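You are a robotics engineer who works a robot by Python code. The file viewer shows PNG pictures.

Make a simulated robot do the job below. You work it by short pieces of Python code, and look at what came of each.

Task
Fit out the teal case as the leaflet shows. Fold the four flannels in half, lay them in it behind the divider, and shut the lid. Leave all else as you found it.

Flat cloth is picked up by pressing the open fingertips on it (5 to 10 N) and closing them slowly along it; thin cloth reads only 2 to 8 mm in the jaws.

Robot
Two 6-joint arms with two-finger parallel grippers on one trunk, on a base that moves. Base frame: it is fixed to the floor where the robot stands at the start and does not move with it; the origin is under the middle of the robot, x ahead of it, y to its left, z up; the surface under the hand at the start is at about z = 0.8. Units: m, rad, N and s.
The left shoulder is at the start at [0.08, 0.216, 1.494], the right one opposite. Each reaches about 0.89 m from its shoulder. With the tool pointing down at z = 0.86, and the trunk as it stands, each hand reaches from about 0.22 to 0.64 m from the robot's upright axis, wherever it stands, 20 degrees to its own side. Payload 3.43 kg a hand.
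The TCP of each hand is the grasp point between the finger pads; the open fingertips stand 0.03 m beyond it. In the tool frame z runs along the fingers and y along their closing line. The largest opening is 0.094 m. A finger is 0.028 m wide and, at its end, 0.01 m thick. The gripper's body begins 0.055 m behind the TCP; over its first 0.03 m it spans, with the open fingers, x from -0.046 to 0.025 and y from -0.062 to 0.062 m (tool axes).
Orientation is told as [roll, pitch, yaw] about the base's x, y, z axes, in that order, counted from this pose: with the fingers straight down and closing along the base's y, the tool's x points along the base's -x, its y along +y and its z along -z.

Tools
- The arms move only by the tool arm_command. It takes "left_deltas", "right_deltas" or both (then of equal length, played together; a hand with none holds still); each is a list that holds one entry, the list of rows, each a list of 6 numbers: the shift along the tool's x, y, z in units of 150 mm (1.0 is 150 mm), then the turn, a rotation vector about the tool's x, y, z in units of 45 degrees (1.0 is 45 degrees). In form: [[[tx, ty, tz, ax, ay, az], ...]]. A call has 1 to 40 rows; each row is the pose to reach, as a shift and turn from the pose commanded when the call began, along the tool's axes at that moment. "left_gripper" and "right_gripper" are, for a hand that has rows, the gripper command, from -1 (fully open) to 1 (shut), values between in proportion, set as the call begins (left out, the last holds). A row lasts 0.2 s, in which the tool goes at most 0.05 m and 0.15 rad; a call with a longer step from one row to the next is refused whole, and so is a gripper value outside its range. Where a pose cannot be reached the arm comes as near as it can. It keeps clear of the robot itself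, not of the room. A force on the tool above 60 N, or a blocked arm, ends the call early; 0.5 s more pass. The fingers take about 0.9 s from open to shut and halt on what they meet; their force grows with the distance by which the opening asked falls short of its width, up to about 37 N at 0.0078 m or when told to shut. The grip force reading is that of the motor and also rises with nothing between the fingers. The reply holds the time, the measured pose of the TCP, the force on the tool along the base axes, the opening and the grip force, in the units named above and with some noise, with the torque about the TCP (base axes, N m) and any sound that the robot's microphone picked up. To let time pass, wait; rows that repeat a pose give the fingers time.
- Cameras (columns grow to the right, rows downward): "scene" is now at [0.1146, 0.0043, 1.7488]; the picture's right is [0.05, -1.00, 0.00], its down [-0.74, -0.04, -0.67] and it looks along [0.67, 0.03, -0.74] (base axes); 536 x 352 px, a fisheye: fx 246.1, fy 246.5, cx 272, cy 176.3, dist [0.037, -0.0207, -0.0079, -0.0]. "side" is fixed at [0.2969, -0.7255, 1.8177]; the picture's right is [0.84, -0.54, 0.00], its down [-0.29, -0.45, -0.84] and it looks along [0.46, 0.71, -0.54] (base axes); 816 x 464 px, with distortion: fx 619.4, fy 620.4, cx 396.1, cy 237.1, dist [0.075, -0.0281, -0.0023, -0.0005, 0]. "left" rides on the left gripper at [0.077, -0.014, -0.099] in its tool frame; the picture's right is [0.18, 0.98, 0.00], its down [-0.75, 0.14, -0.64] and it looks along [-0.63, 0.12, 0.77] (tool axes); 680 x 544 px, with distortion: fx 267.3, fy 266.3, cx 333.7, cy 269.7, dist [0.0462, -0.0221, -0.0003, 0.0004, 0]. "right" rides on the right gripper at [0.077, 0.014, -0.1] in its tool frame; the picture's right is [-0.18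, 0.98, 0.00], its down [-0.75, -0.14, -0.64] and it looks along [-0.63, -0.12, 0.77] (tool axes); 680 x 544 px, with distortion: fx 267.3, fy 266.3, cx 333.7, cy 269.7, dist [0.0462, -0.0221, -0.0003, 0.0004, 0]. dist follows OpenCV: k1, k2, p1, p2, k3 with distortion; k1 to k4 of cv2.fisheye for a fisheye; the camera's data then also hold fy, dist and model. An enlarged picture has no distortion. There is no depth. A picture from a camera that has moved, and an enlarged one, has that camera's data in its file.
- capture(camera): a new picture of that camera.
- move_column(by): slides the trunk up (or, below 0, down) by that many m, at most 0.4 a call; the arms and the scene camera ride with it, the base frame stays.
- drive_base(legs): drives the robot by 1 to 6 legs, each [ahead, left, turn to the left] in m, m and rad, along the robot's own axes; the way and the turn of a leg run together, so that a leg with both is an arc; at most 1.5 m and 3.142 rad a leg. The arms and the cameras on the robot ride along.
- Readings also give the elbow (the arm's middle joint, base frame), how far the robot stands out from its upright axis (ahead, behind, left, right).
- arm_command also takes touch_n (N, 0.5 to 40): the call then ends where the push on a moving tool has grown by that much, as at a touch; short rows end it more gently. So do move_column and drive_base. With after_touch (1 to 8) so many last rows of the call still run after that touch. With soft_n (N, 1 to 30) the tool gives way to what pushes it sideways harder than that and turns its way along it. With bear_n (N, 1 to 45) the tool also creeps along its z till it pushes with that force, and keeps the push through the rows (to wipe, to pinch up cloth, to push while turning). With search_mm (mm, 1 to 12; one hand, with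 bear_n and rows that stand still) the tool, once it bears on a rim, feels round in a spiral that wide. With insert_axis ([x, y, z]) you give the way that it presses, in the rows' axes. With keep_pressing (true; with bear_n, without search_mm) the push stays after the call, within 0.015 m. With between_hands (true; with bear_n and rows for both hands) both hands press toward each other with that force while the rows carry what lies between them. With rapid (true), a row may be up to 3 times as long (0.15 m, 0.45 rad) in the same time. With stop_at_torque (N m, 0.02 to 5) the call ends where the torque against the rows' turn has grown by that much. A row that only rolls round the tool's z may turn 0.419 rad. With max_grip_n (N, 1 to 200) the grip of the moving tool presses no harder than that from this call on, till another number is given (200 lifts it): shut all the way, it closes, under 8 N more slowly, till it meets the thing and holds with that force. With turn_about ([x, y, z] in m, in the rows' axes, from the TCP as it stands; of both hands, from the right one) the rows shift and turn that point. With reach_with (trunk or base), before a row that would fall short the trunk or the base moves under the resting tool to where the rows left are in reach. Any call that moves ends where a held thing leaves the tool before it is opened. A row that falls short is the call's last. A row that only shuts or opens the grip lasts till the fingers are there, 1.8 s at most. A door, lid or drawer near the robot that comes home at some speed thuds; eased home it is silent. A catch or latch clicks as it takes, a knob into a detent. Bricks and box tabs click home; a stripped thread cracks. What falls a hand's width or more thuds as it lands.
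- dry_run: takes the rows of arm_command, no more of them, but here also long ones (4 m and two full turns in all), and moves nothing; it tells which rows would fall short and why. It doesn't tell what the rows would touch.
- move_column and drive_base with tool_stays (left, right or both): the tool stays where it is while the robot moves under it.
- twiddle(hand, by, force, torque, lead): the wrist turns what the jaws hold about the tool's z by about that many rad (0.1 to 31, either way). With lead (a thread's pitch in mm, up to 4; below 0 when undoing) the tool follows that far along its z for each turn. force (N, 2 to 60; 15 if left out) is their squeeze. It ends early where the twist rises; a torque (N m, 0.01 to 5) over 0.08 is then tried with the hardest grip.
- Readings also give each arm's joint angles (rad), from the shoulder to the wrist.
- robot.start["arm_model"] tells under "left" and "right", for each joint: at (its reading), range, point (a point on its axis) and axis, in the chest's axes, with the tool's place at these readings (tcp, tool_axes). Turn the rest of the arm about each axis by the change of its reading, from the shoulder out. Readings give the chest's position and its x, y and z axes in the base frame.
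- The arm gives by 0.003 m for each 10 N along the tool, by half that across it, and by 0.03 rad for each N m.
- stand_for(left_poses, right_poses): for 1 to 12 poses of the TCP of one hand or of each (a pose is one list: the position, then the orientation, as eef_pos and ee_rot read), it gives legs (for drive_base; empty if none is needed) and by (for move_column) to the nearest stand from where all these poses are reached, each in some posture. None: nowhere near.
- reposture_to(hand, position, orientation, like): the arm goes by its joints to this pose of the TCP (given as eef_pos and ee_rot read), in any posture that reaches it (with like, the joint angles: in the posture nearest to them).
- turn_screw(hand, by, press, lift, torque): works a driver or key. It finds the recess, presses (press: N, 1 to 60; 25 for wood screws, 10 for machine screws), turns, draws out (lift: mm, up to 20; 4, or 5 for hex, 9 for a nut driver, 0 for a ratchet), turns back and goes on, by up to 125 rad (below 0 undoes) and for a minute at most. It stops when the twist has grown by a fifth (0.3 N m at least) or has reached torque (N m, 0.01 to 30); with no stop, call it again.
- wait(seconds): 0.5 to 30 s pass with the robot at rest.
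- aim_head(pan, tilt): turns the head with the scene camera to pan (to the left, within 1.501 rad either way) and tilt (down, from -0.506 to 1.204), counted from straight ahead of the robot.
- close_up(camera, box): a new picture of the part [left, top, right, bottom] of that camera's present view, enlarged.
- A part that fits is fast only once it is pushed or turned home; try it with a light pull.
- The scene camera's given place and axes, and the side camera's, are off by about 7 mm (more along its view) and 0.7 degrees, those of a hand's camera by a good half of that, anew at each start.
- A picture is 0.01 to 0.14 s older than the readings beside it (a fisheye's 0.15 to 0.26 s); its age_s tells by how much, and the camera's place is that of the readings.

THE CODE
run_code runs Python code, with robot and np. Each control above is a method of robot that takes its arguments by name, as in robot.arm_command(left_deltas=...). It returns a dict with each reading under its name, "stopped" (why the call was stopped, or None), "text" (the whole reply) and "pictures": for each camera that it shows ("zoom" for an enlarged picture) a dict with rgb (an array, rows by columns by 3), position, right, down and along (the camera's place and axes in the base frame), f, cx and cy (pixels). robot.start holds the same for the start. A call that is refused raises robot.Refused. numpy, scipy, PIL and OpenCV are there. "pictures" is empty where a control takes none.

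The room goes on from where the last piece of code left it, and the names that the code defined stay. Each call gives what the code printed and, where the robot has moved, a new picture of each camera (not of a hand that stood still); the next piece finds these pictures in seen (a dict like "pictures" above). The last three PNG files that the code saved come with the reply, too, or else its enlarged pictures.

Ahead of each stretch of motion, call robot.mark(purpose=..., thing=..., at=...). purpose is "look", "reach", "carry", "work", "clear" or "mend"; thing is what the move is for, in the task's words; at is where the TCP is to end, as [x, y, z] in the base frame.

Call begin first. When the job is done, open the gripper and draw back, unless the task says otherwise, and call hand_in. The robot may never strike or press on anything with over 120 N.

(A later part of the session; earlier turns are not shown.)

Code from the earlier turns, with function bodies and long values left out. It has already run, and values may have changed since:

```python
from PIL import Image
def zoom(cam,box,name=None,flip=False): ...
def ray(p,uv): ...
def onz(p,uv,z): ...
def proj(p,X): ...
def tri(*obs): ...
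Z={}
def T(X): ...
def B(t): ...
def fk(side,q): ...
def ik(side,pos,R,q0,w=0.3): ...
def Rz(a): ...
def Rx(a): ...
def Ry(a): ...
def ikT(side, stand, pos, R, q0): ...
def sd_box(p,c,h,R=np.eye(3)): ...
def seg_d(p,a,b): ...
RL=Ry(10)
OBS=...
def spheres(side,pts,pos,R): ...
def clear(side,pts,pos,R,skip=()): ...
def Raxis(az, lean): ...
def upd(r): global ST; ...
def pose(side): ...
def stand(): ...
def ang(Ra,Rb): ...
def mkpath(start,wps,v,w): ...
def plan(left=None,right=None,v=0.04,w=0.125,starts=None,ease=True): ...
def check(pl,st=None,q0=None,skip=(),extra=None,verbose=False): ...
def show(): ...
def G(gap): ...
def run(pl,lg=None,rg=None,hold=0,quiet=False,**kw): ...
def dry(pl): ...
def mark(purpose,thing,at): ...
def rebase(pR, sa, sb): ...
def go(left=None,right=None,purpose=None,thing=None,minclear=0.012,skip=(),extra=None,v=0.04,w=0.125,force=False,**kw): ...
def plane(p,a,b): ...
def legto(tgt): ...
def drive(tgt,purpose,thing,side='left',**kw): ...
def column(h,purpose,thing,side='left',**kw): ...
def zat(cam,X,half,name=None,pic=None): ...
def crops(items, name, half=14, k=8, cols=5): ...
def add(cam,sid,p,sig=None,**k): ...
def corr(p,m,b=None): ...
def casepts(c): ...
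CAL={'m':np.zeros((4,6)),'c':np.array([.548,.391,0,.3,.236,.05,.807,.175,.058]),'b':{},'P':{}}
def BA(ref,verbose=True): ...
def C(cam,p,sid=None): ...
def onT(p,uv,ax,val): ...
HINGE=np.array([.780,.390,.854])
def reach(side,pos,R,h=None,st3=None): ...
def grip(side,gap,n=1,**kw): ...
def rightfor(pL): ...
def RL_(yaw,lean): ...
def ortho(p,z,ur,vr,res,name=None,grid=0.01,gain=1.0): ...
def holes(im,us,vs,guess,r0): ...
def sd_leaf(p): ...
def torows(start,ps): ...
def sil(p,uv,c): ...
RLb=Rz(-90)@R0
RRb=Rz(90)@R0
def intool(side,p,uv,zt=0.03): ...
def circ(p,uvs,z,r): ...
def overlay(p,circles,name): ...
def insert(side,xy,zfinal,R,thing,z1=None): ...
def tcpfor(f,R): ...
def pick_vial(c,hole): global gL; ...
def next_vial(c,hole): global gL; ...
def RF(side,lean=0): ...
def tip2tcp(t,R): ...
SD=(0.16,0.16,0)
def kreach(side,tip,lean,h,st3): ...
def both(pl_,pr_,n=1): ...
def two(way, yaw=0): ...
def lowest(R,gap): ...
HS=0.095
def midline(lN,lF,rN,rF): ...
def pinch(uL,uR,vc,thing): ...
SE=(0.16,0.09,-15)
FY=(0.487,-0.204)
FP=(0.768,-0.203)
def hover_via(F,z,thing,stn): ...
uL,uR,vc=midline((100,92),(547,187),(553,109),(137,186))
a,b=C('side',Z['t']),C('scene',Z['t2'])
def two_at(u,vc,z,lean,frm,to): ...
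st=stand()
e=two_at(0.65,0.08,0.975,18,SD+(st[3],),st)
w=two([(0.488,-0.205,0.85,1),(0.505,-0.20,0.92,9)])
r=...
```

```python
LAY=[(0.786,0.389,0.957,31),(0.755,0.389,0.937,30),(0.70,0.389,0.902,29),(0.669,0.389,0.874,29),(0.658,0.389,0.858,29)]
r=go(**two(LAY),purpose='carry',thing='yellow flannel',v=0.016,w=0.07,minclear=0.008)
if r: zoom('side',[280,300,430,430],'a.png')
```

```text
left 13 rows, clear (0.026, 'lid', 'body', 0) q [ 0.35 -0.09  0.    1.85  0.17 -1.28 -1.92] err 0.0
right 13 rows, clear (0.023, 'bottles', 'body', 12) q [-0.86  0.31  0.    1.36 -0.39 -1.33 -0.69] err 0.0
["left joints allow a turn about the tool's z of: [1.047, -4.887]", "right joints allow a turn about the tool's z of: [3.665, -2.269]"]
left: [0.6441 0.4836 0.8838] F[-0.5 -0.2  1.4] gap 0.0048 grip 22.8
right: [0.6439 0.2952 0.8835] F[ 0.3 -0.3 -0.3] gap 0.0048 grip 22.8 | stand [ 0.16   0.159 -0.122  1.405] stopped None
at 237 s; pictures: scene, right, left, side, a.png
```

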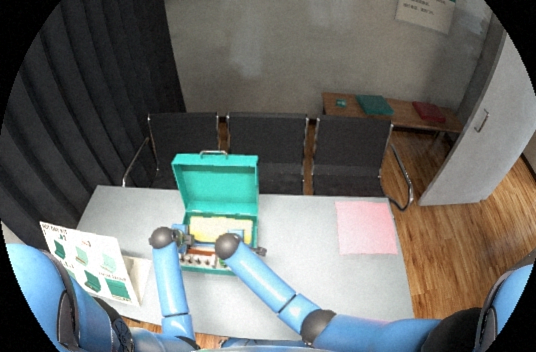

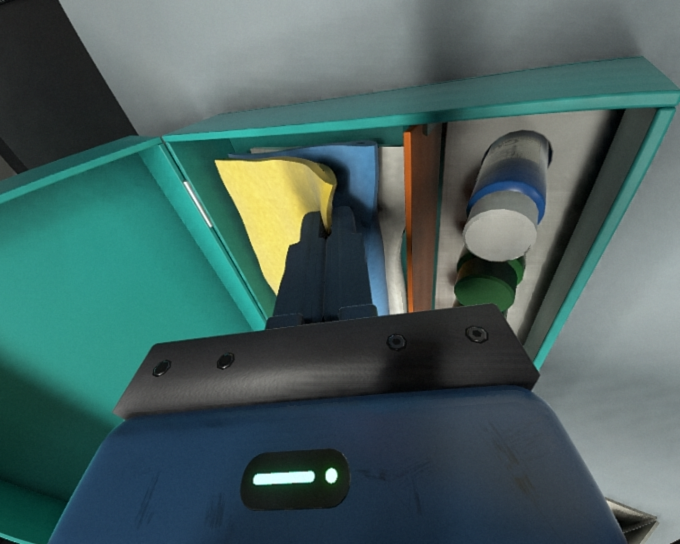

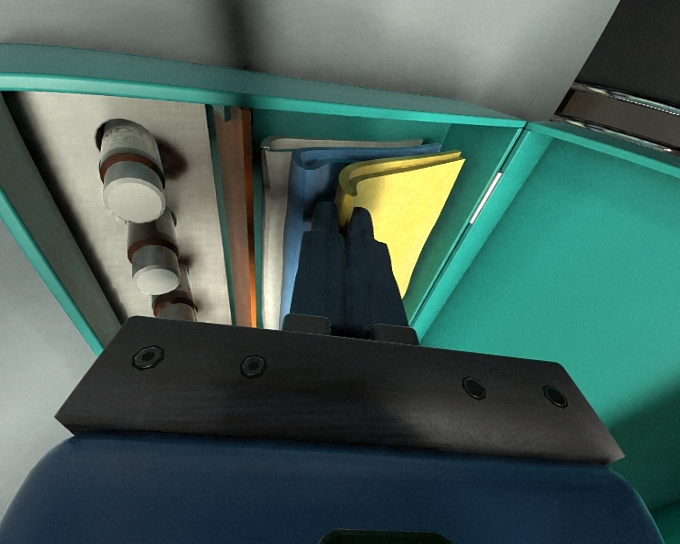

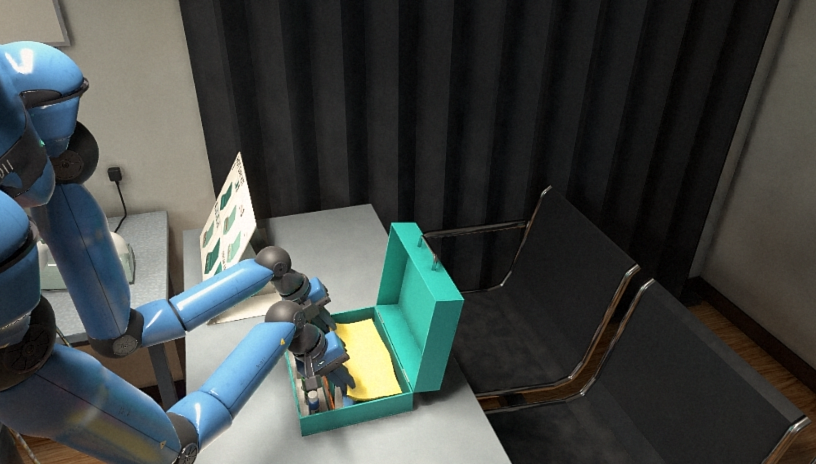

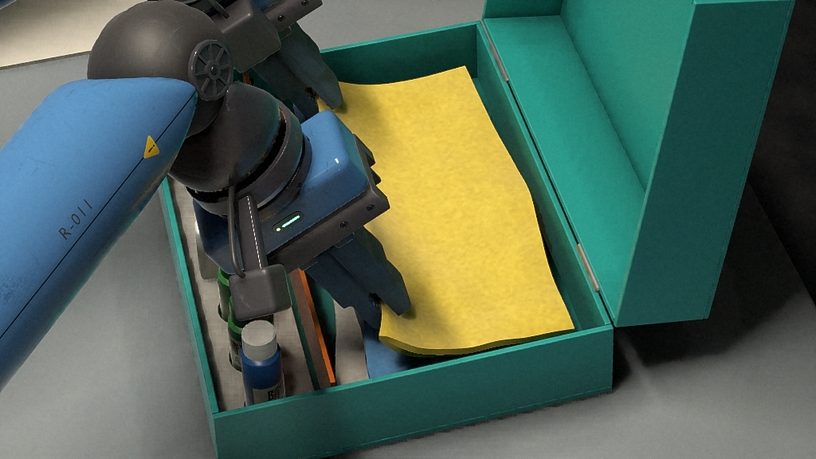

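```python
mark('clear','yellow flannel',pose('left')[0])
run(both(pose('left'),pose('right'),2),lg=0.022,rg=0.022,quiet=True)
r=go(**two([(0.643,0.389,0.886,27),(0.635,0.385,0.92,20)]),purpose='clear',thing='yellow flannel',v=0.022,w=0.07,minclear=0.008,quiet=True)
st=stand();s2=SE+(st[3],)
hl=rebase(((FP[0],FP[1]+HS,0.957),RLb),s2,st);hr=rebase(((FP[0],FP[1]-HS,0.957),RRb),s2,st)
if r:
    r=go(left=[((0.68,0.23,0.96),Rz(8)@RF('left',8)),hl],right=[((0.70,0.04,0.96),Rz(8)@RF('right',8)),hr],purpose='reach',thing='pink flannel',lg=0.05,rg=0.05)
    if r:
        drive(SE,'reach','pink flannel');column(1.32,'reach','pink flannel')
        Z['t']=zoom('side',[290,305,420,425],'a.png');Z['t2']=zoom('scene',[105,210,215,305],'b.png')
```

```text
["left joints allow a turn about the tool's z of: [1.047, -4.887]", "right joints allow a turn about the tool's z of: [3.665, -2.269]"]
left 5 rows, clear (0.042, 'bottles', 'body', 0) q [ 0.32 -0.03  0.    2.03  0.11 -1.67 -1.86] err 0.0
right 5 rows, clear (0.033, 'bottles', 'body', 0) q [-0.83  0.34  0.    1.55 -0.26 -1.65 -0.79] err 0.0
["left joints allow a turn about the tool's z of: [1.047, -4.712]", "right joints allow a turn about the tool's z of: [3.665, -2.094]"]
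left 12 rows, clear (0.038, 'lid', 'cam', 11) q [-0.42  0.83  0.    0.76  0.   -1.6  -0.89] err 0.0
right 12 rows, clear (0.105, 'bottles', 'body', 0) q [ 0.    0.81  0.    0.8  -0.   -1.62 -1.84] err 0.0
["left joints allow a turn about the tool's z of: [2.094, -3.84]", "right joints allow a turn about the tool's z of: [4.712, -1.047]"]
left: [0.7994 0.1245 0.9553] F[-0.1 -0.5  0.6] gap 0.0496 grip 0.1
right: [ 0.8471 -0.0599  0.9554] F[ 0.1  0.5 -0.1] gap 0.0496 grip 0.0 | stand [ 0.16   0.159 -0.122  1.405] stopped None
left: [ 0.7683 -0.1081  0.9555] F[-0.5 -0.   0.8] gap 0.0496 grip 0.1
right: [ 0.767  -0.2996  0.9551] F[ 1.3 -0.5 -0.1] gap 0.0496 grip 0.1 | stand [  0.158   0.088 -14.918   1.405] stopped None
left: [ 0.7693 -0.1065  0.8704] F[-0.3 -0.3  2. ] gap 0.0496 grip 0.1
right: [ 0.7679 -0.2978  0.8707] F[ 0.7 -0.1 -0.1] gap 0.0496 grip 0.1 | stand [  0.159   0.09  -14.884   1.32 ] stopped None
at 248 s; pictures: scene, right, left, side, a.png, b.png
```

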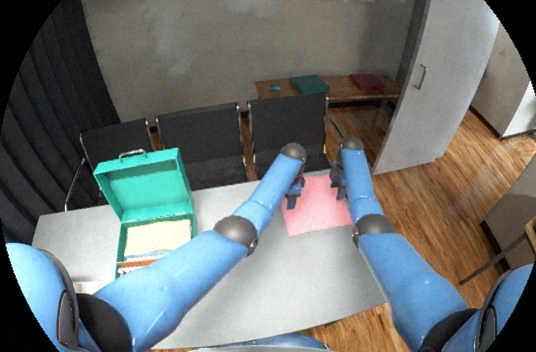

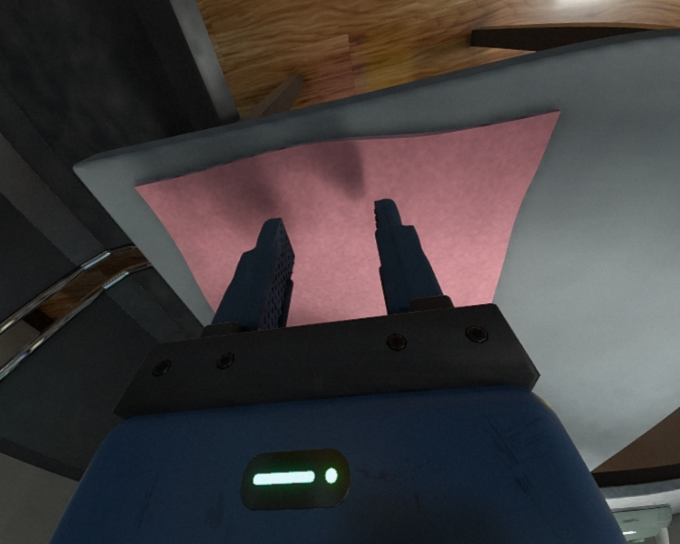

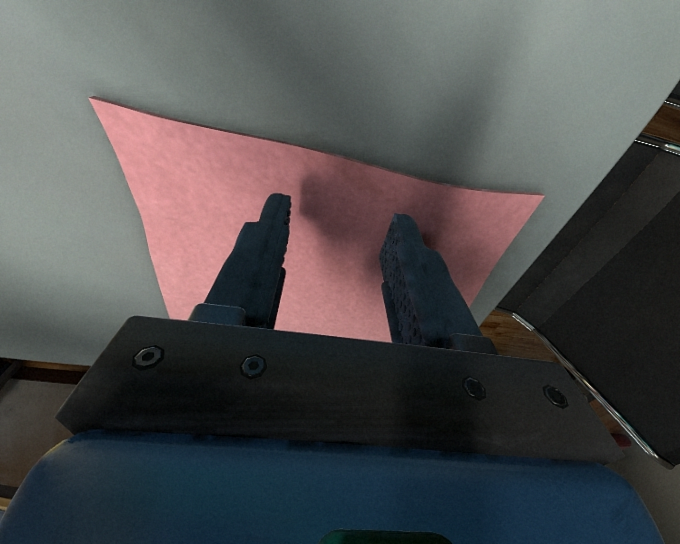

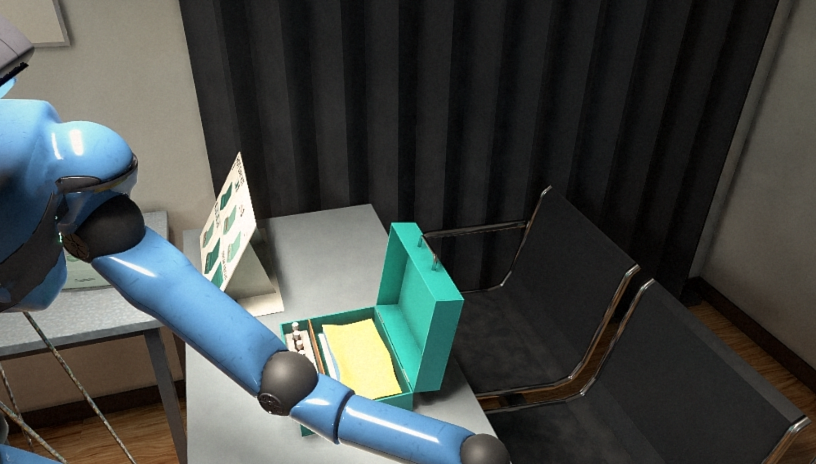

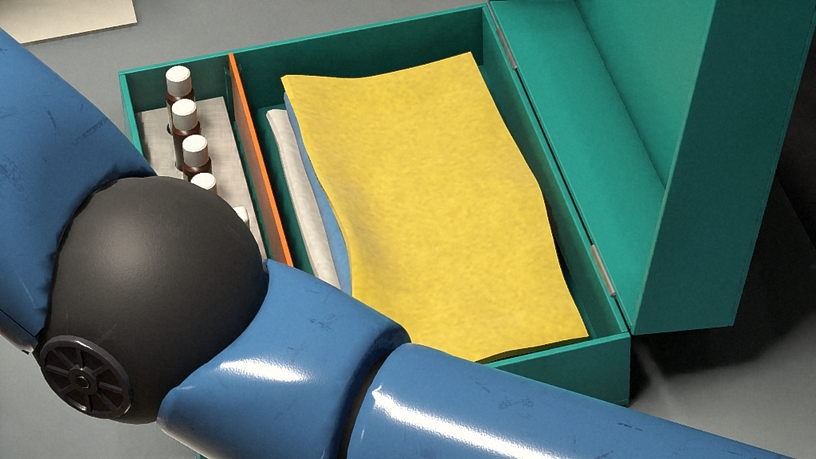

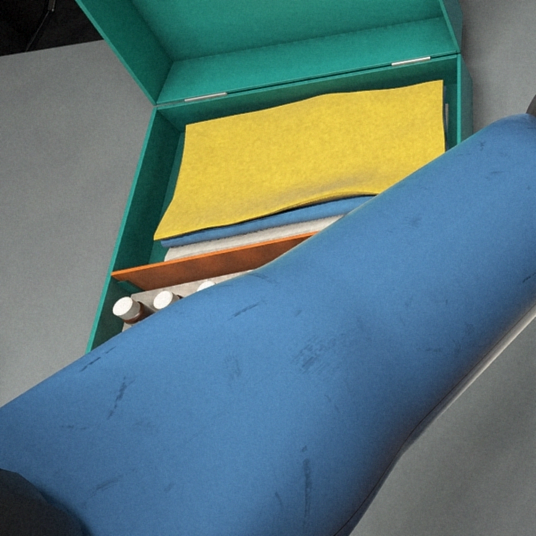

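```python
a,b=C('side',Z['t']),C('scene',Z['t2'])
for x,y in (((472,52),(187,125)),((282,76),(154,238)),((587,336),(442,80))): print(T(tri((a,x),(b,y))[0]))
uL,uR,vc=midline((89,98),(545,196),(559,112),(134,187));print(uL,uR,vc)
pinch(uL,uR,vc,'pink flannel')
```

```text
[0.7624 0.5134 0.8367]
[0.6408 0.5093 0.8496]
[0.7631 0.265  0.8361]
[[ 0.64   -0.0782  0.805 ]
 [ 0.8928 -0.0833  0.805 ]
 [ 0.6385 -0.3249  0.805 ]
 [ 0.8911 -0.3303  0.805 ]] [ 0.7656 -0.2042  0.805 ]
0.7684174269448497 0.7668150027965712 -0.2041659009037417
left 4 rows, clear (0.089, 'table', 'body', 3) q [-0.42  0.89  0.    0.55  0.   -1.44 -0.89] err 0.0
right 4 rows, clear (0.089, 'table', 'body', 3) q [ 0.01  0.84  0.    0.64 -0.   -1.48 -1.84] err 0.0
["left joints allow a turn about the tool's z of: [2.094, -3.84]", "right joints allow a turn about the tool's z of: [4.712, -1.047]"]
["left joints allow a turn about the tool's z of: [2.094, -3.84]", "right joints allow a turn about the tool's z of: [4.712, -1.047]"]
left: [ 0.7676 -0.1092  0.8341] F[0.1 0.7 7.4] gap 0.0496 grip 0.1
right: [ 0.7667 -0.299   0.8337] F[-1.6  0.6  8.3] gap 0.0496 grip 0.0 | stand [  0.157   0.09  -14.884   1.32 ] stopped None
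["left joints allow a turn about the tool's z of: [2.094, -3.84]", "right joints allow a turn about the tool's z of: [4.712, -1.047]"]
left: [ 0.768  -0.1093  0.834 ] F[-0.1  0.1  6.6] gap 0.0048 grip 22.9
right: [ 0.7667 -0.2987  0.8335] F[-0.7  0.9  8. ] gap 0.0051 grip 21.6 | stand [  0.157   0.09  -14.889   1.32 ] stopped None
at 254 s; pictures: scene, right, left, side
```

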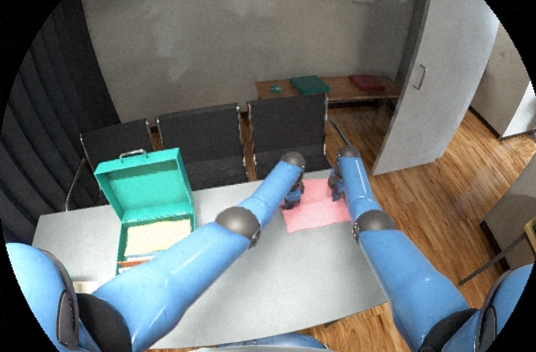

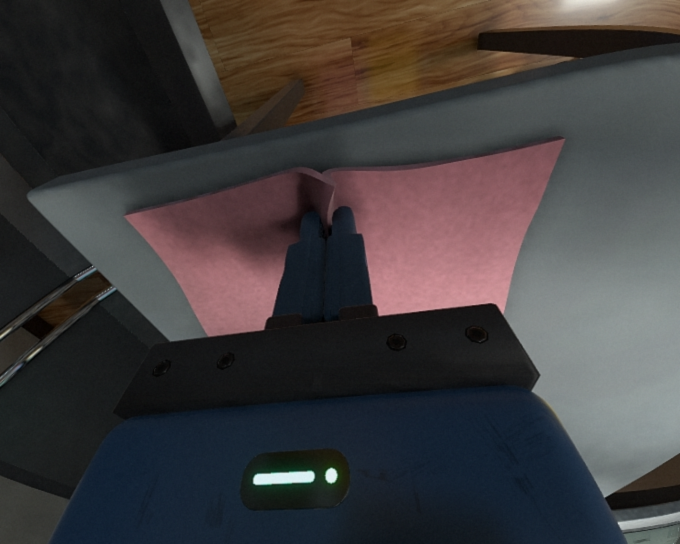

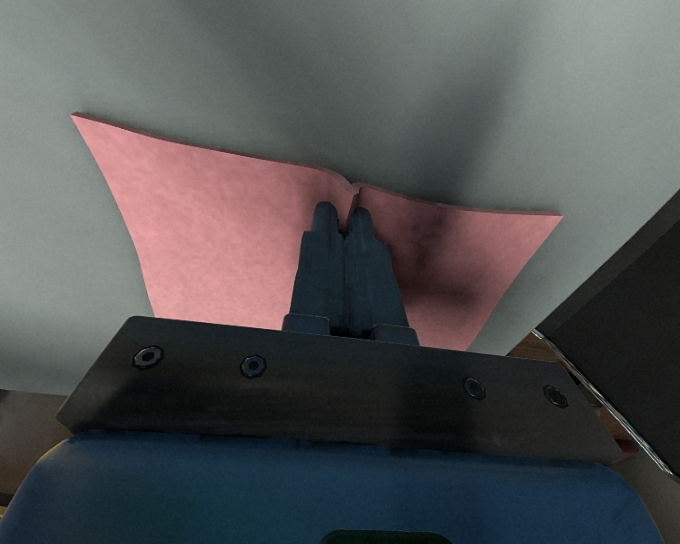

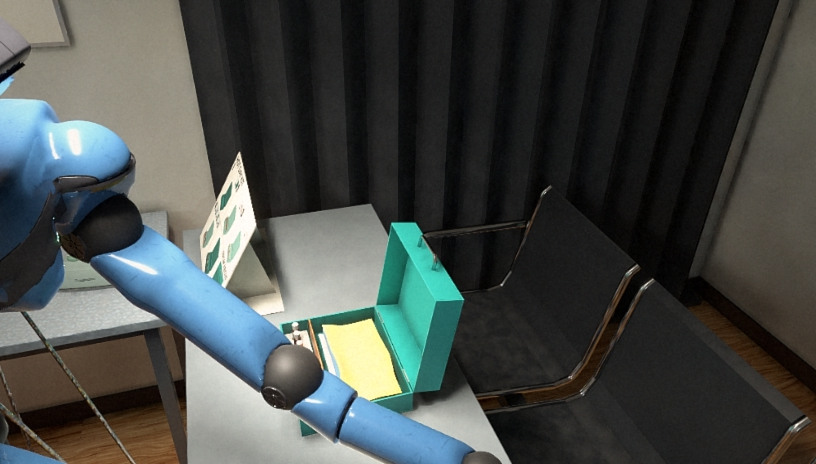

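```python
column(1.405,'work','pink flannel')
st=stand();e=two_at(0.72,0.07,0.978,19,SD+(st[3],),st)
w=two([(0.755,-0.20,0.935,7)])
r=go(left=w['left']+[e['left']],right=w['right']+[e['right']],purpose='work',thing='pink flannel',v=0.027,w=0.08)
if r:
    drive(SD,'carry','pink flannel')
    r=go(**two([(0.735,0.26,0.99,22),(0.782,0.389,0.977,30)]),purpose='carry',thing='pink flannel',v=0.027,w=0.08,minclear=0.008)
    if r: Z['t']=zoom('side',[350,310,440,410],'a.png')
```

```text
left: [ 0.7681 -0.1086  0.9144] F[-0.8 -0.5 -0.2] gap 0.0048 grip 22.9
right: [ 0.7663 -0.2989  0.9133] F[ 0.3 -0.1  0.6] gap 0.0048 grip 21.3 | stand [  0.159   0.089 -14.884   1.405] stopped None
left 8 rows, clear (0.181, 'table', 'body', 0) q [-0.48  0.35  0.    1.73 -0.15 -1.78 -1.14] err 0.0
right 8 rows, clear (0.181, 'table', 'body', 0) q [-0.08  0.23  0.    1.91 -0.03 -1.81 -1.5 ] err 0.0
["left joints allow a turn about the tool's z of: [1.745, -4.014]", "right joints allow a turn about the tool's z of: [4.363, -1.396]"]
left: [ 0.6916 -0.0491  1.0069] F[ 0.8 -0.2  0.8] gap 0.0048 grip 22.7
right: [ 0.6431 -0.2321  1.007 ] F[ 0.4  0.2 -1.1] gap 0.0048 grip 20.8 | stand [  0.159   0.089 -14.884   1.405] stopped None
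left: [0.7094 0.1674 1.0071] F[-1.   0.6  0.8] gap 0.0048 grip 22.6
right: [ 0.7106 -0.0219  1.007 ] F[-0.5  1.5 -0.1] gap 0.0048 grip 20.2 | stand [0.159 0.162 0.271 1.405] stopped None
left 14 rows, clear (0.027, 'lid', 'body', 13) q [ 0.24  0.29  0.    1.75  0.12 -1.53 -1.79] err 0.0
right 14 rows, clear (0.027, 'lid', 'body', 13) q [-0.68  0.59  0.    1.26 -0.32 -1.45 -0.91] err 0.0
["left joints allow a turn about the tool's z of: [1.222, -4.712]", "right joints allow a turn about the tool's z of: [3.84, -2.094]"]
left: [0.7668 0.4836 1.0029] F[-0.1 -1.6  1.5] gap 0.0045 grip 22.7
right: [0.7677 0.2934 1.003 ] F[ 0.   1.8 -0.7] gap 0.0048 grip 20.6 | stand [0.16  0.161 0.253 1.405] stopped None
at 264 s; pictures: scene, right, left, side, a.png
```

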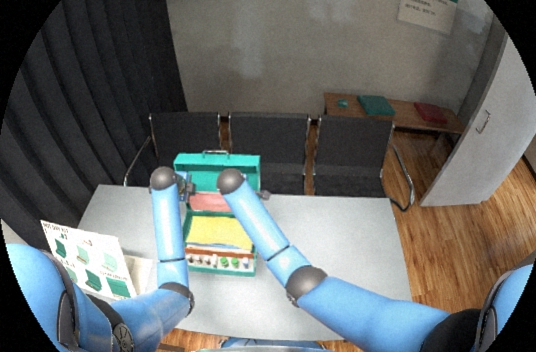

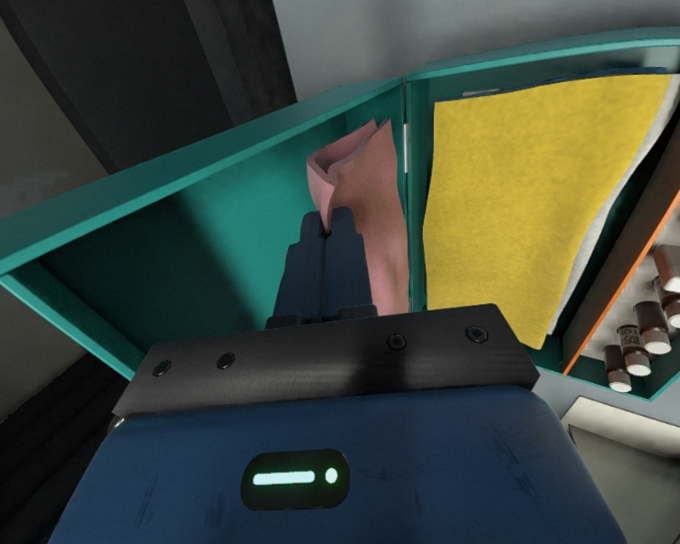

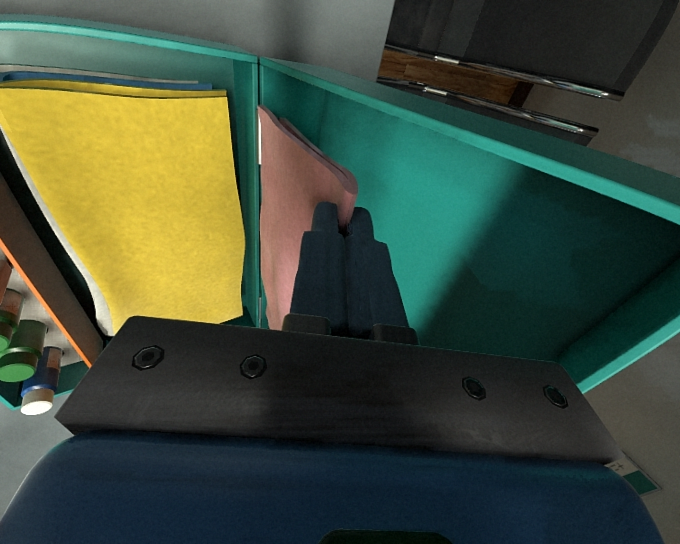

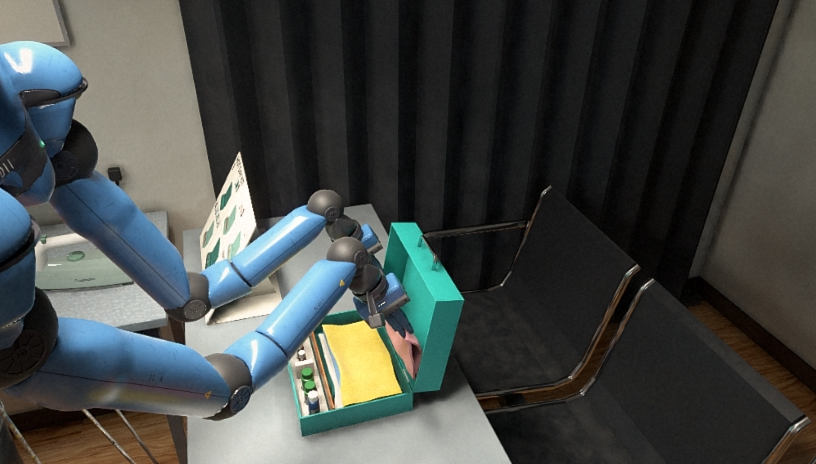

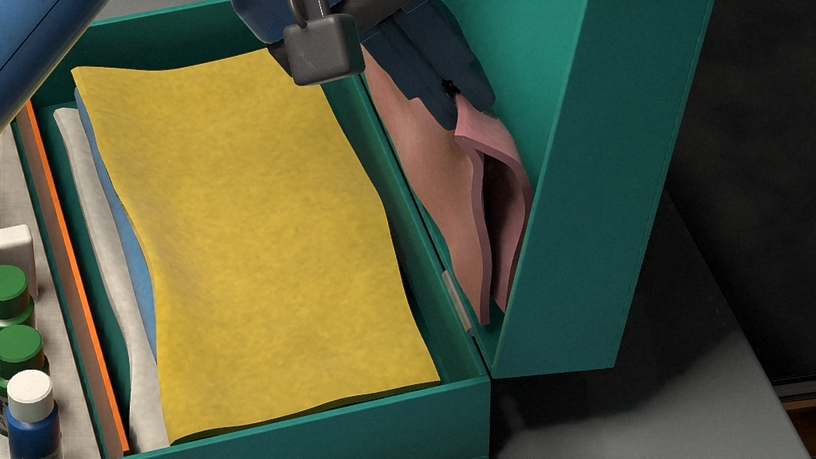

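```python
LAY=[(0.786,0.389,0.957,31),(0.755,0.389,0.939,31),(0.70,0.389,0.908,31),(0.668,0.389,0.883,31),(0.656,0.389,0.868,31)]
r=go(**two(LAY),purpose='carry',thing='pink flannel',v=0.016,w=0.07,minclear=0.008)
if r: zoom('side',[280,300,430,430],'a.png')
```

```text
left 13 rows, clear (0.026, 'lid', 'body', 0) q [ 0.34 -0.11  0.    1.89  0.18 -1.27 -1.93] err 0.0
right 13 rows, clear (0.026, 'lid', 'body', 0) q [-0.86  0.28  0.    1.41 -0.42 -1.34 -0.68] err 0.0
["left joints allow a turn about the tool's z of: [1.047, -4.887]", "right joints allow a turn about the tool's z of: [3.665, -2.269]"]
left: [0.641  0.4847 0.8945] F[1.  0.4 1.9] gap 0.0045 grip 22.7
right: [0.6411 0.2945 0.893 ] F[-0.7  0.9 -0.4] gap 0.0048 grip 20.4 | stand [0.159 0.161 0.253 1.405] stopped None
at 270 s; pictures: scene, right, left, side, a.png
```

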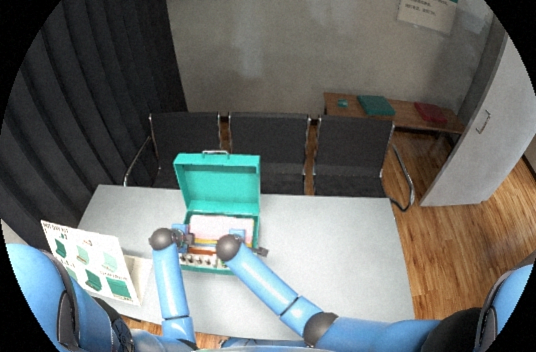

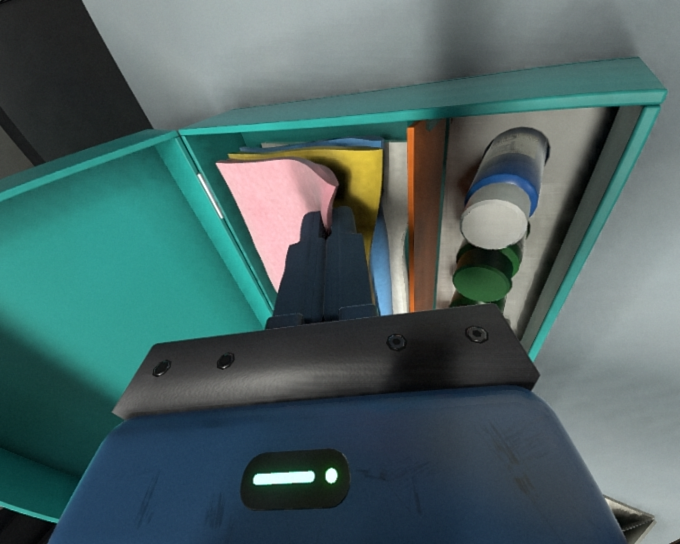

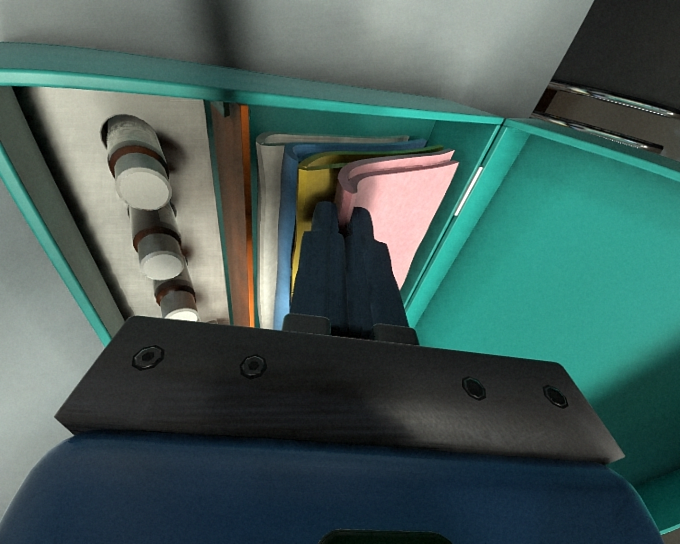

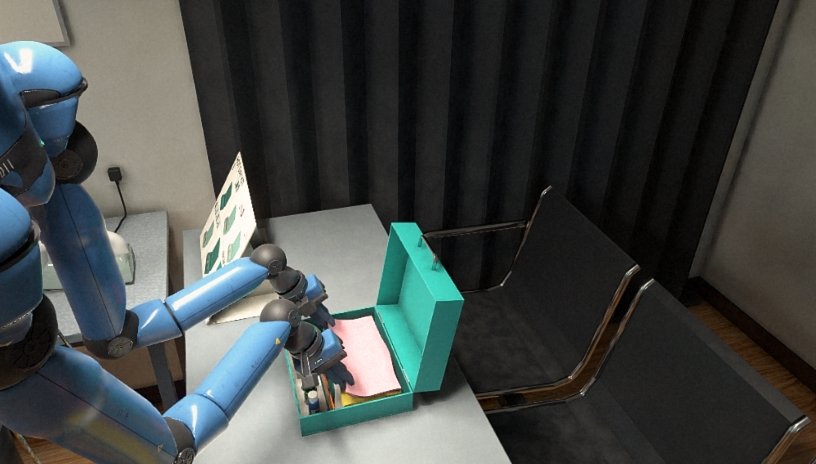

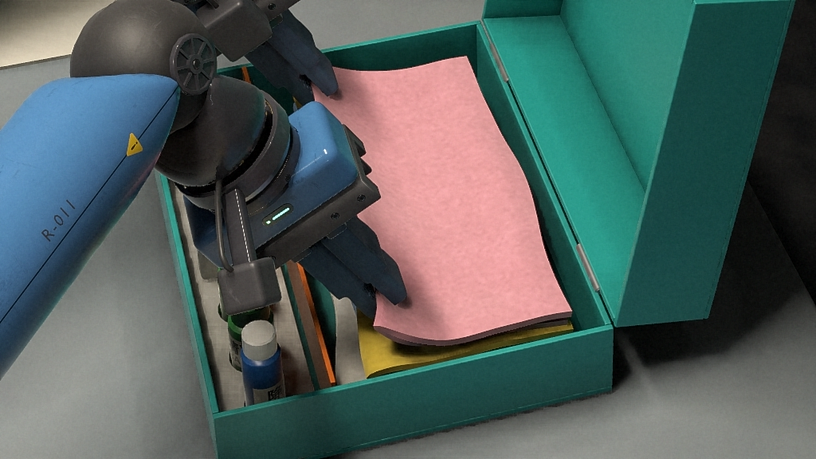

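```python
Z['sd_h']=zoom('side',[405,222,455,277],'b.png');Z['sc_h']=zoom('scene',[195,140,237,172],'c.png')
mark('clear','pink flannel',pose('left')[0])
run(both(pose('left'),pose('right'),2),lg=0.022,rg=0.022,quiet=True)
w=two([(0.640,0.389,0.895,29),(0.632,0.387,0.925,24)])
r=go(left=w['left']+[((0.68,0.47,1.07),RF('left',30))],right=w['right']+[((0.58,0.08,0.985),RF('right',14))],purpose='clear',thing='pink flannel',v=0.03,w=0.08,minclear=0.008)
if r: Z['t']=zoom('side',[270,300,430,445],'a.png')
```

```text
["left joints allow a turn about the tool's z of: [1.047, -4.887]", "right joints allow a turn about the tool's z of: [3.665, -2.269]"]
left 11 rows, clear (0.05, 'leaf', 'cam', 1) q [ 0.26  0.17  0.    2.17  0.14 -1.83 -1.77] err 0.0
right 11 rows, clear (0.046, 'bottles', 'body', 0) q [-0.43 -0.01  0.    2.16 -0.11 -1.92 -1.19] err 0.0
["left joints allow a turn about the tool's z of: [1.222, -4.712]", "right joints allow a turn about the tool's z of: [4.189, -1.745]"]
left: [0.6797 0.4692 1.0695] F[-0.7  0.9  0.1] gap 0.0218 grip 0.0
right: [0.5784 0.0798 0.9853] F[ 0.7  1.1 -0.6] gap 0.0218 grip 0.1 | stand [0.159 0.161 0.253 1.405] stopped None
at 274 s; pictures: scene, right, left, side, b.png, c.png, a.png
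```

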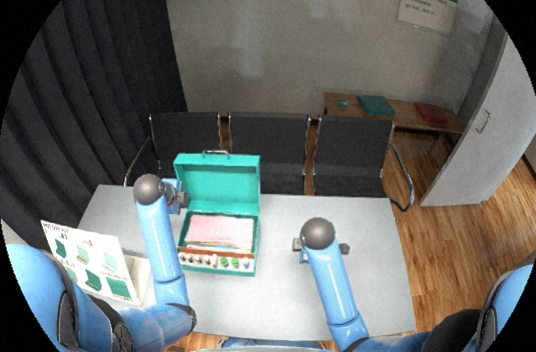

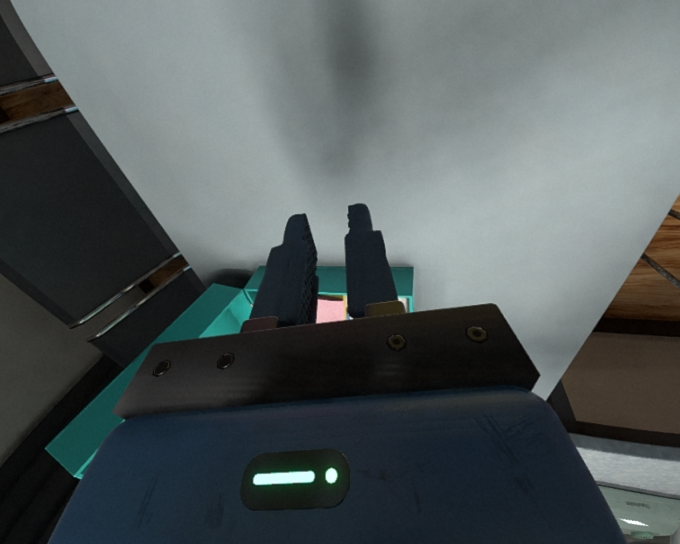

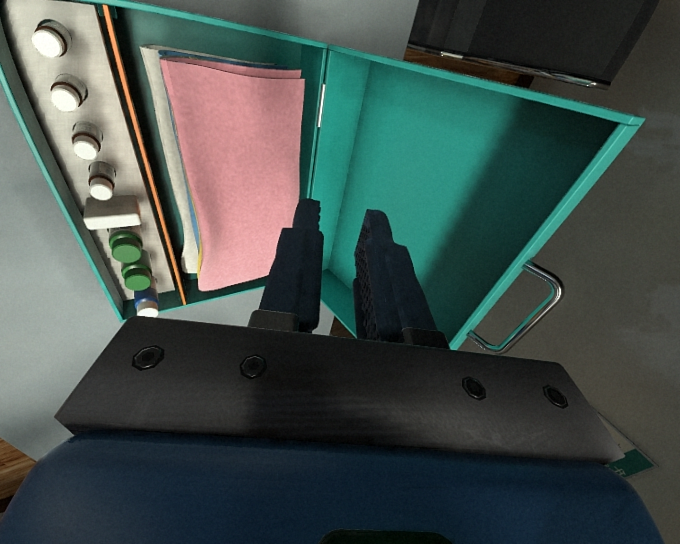

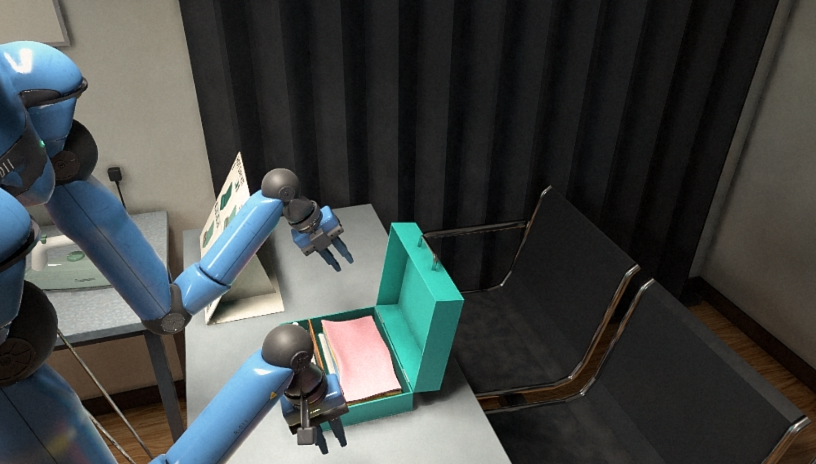

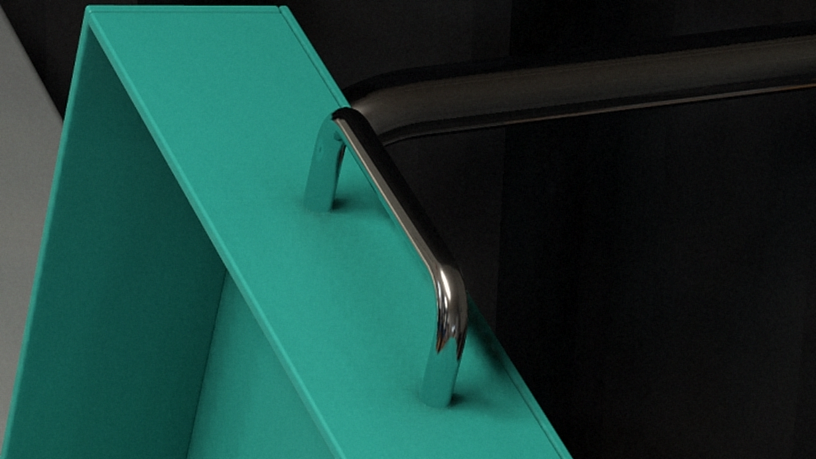

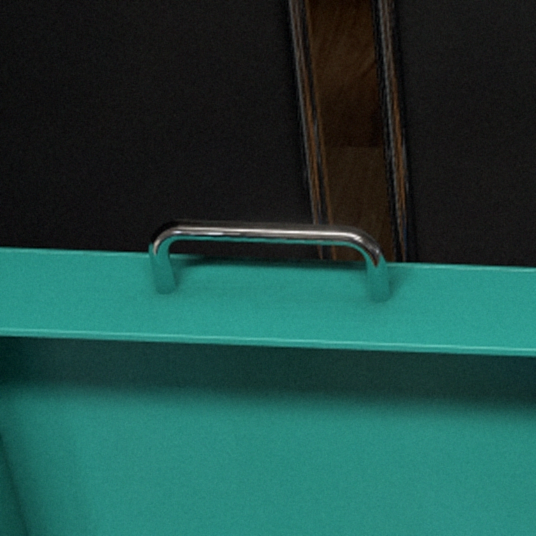

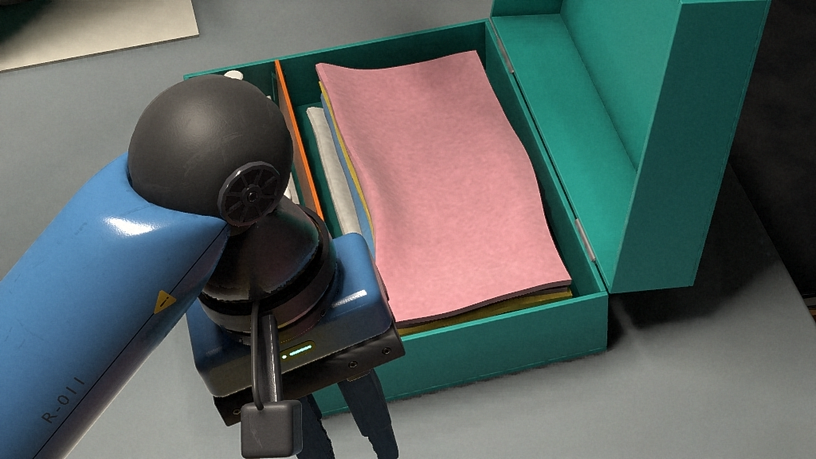

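```python
import inspect
print(OBS.keys()); print(HINGE, RL)
print(pose('left'), pose('right'), stand())
```

```text
dict_keys(['leaf', 'lid', 'handle', 'table', 'case', 'side', 'div', 'bottles'])
[0.78  0.39  0.854] [[ 0.9848  0.      0.1736]
 [ 0.      1.      0.    ]
 [-0.1736  0.      0.9848]]
(array([0.6797, 0.4692, 1.0695]), array([[ 0.002 ,  0.8658,  0.5003],
       [ 1.    , -0.0027,  0.0008],
       [ 0.002 ,  0.5003, -0.8658]])) (array([0.5784, 0.0798, 0.9853]), array([[ 0.0015, -0.9704,  0.2416],
       [-1.    , -0.0019, -0.0016],
       [ 0.002 , -0.2416, -0.9704]])) (np.float64(0.15944569079131873), np.float64(0.16119355349417414), np.float64(0.2529266788300827), np.float64(1.4053000000000002))
at 274 s; pictures: none, as the robot has not moved
```

```python
P={}
for c in ('scene','side','left','right'):
    P[c]=robot.capture(camera=c)['pictures'][c]
Image.fromarray(P['side']['rgb']).save('a_side.png')
Image.fromarray(P['scene']['rgb']).resize((1072,704),Image.LANCZOS).save('a_scene.png')
Image.fromarray(P['left']['rgb']).save('a_left.png')
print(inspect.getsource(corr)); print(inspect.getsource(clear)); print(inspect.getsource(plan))
print(CAL['b'].keys())
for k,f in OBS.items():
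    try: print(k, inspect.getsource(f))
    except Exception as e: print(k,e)
```

```text
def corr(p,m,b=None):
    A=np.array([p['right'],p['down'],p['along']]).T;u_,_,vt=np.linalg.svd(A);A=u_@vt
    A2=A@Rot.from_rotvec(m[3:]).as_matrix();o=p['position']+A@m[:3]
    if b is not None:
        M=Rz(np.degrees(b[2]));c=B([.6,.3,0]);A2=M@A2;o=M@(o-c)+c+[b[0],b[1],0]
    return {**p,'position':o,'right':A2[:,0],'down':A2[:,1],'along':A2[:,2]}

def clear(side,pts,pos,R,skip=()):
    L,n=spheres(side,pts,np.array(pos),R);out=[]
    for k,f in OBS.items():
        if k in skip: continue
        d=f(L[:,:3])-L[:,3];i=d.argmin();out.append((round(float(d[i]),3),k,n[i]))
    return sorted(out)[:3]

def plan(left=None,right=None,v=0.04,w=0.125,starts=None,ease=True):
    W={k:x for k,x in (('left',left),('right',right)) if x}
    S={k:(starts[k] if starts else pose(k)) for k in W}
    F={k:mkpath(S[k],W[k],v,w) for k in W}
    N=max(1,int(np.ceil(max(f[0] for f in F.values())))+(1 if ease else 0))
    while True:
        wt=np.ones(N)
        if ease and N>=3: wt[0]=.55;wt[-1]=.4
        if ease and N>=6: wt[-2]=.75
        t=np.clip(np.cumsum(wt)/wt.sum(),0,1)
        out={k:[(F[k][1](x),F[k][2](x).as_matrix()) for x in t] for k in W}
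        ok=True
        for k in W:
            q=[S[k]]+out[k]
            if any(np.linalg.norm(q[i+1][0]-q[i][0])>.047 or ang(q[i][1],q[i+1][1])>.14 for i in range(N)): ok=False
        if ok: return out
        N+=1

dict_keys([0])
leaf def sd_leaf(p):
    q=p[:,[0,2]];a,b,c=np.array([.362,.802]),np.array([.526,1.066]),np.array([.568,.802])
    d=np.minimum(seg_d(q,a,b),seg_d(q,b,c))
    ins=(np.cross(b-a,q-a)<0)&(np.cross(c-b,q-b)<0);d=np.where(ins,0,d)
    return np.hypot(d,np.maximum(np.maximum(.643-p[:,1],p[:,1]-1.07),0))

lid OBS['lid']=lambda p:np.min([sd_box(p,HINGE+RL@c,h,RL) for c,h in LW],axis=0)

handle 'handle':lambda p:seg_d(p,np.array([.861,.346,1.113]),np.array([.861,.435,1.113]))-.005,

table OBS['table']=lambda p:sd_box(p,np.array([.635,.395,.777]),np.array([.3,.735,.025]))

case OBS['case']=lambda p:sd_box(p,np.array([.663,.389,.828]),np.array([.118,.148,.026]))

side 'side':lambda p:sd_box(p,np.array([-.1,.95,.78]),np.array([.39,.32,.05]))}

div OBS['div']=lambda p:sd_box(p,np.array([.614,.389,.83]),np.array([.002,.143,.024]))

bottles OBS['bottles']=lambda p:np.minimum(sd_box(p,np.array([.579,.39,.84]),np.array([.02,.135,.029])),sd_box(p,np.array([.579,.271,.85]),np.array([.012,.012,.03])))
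at 274 s; pictures: a_side.png, a_scene.png, a_left.png
```

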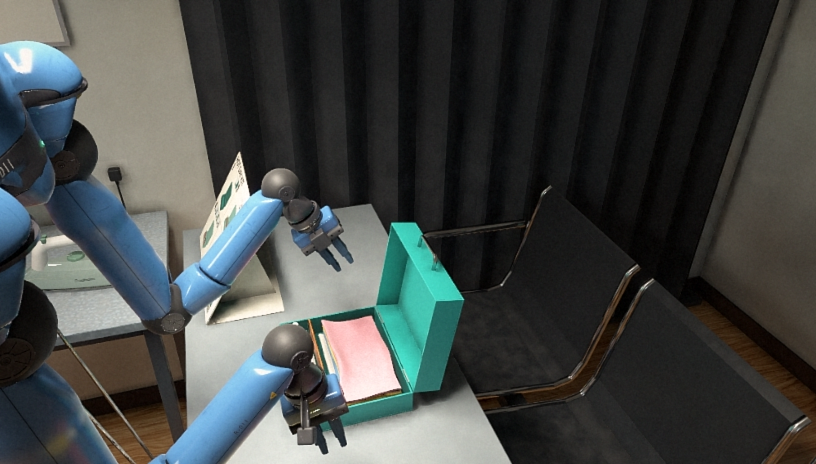

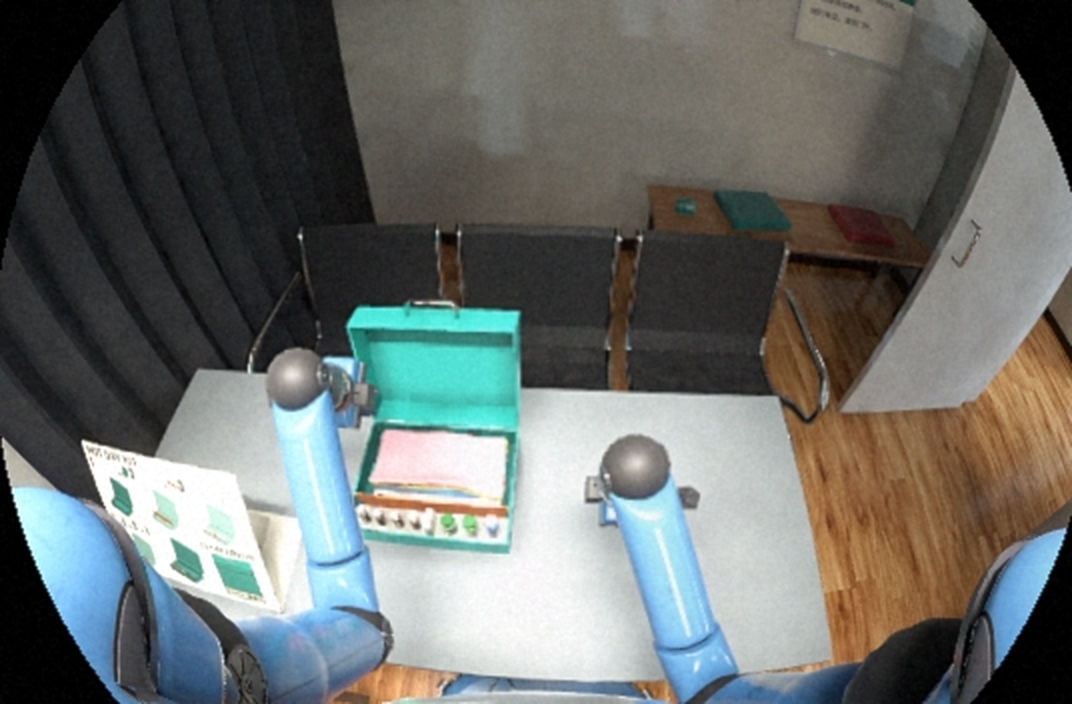

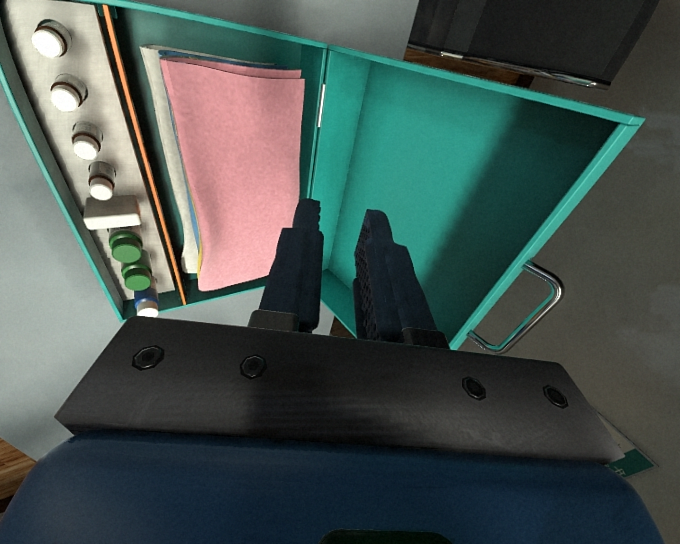

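```python
z1=zoom('scene',[35,210,155,315],'z_leaf.png')
z2=zoom('left',[0,0,340,330],'z_case.png')
z3=zoom('left',[440,220,600,380],'z_h.png')
Z['lf_h']=z3
print(z3['rgb'].shape)
```

```text
(545, 680, 3)
at 274 s; pictures: z_leaf.png, z_case.png, z_h.png
```

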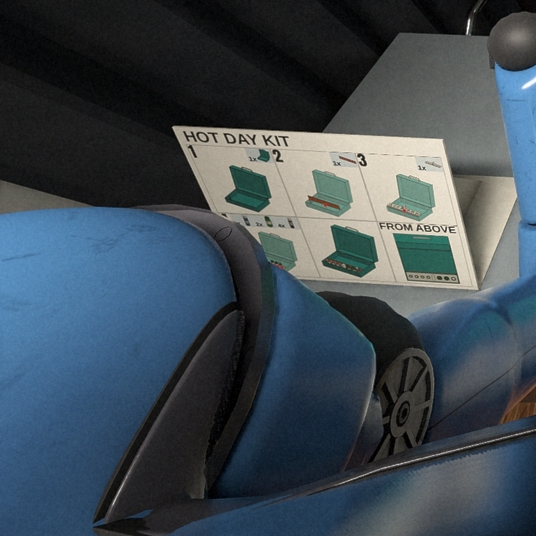

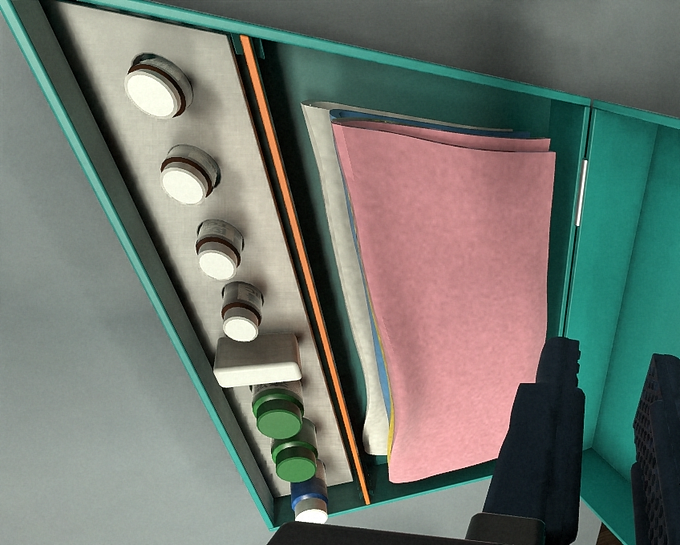

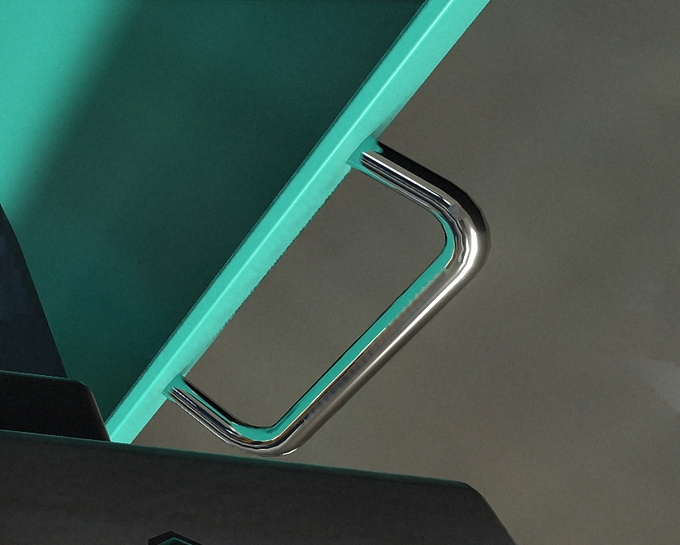

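```python
Image.fromarray(Z['sd_h']['rgb']).save('z_sdh.png'); Image.fromarray(Z['sc_h']['rgb']).save('z_sch.png')
cs,cc,cl=C('side',Z['sd_h']),C('scene',Z['sc_h']),C('left',Z['lf_h'])
for nm,a,b,c in (('Lfoot',(318,207),(164,290),(365,152)),('Rfoot',(436,402),(379,298),(174,386))):
    X,e=tri((cs,a),(cc,b),(cl,c));print(nm,T(X).round(4),e)
    X,e=tri((cc,b),(cl,c));print(nm,'sc+l',T(X).round(4),e)
    X,e=tri((cs,a),(cl,c));print(nm,'sd+l',T(X).round(4),e)
z4=zoom('scene',[95,250,140,305],'z_leaf2.png')
```

```text
Lfoot [0.8512 0.4349 1.0812] [0.0014, 0.0015, 0.002]
Lfoot sc+l [0.8492 0.4354 1.0827] [0.0013, 0.0013]
Lfoot sd+l [0.8521 0.4342 1.0817] [0.0015, 0.0015]
Rfoot [0.8518 0.3449 1.0811] [0.0012, 0.0015, 0.0019]
Rfoot sc+l [0.8504 0.3457 1.0822] [0.0013, 0.0013]
Rfoot sd+l [0.8527 0.3441 1.0817] [0.0012, 0.0012]
at 274 s; pictures: z_sdh.png, z_sch.png, z_leaf2.png
```

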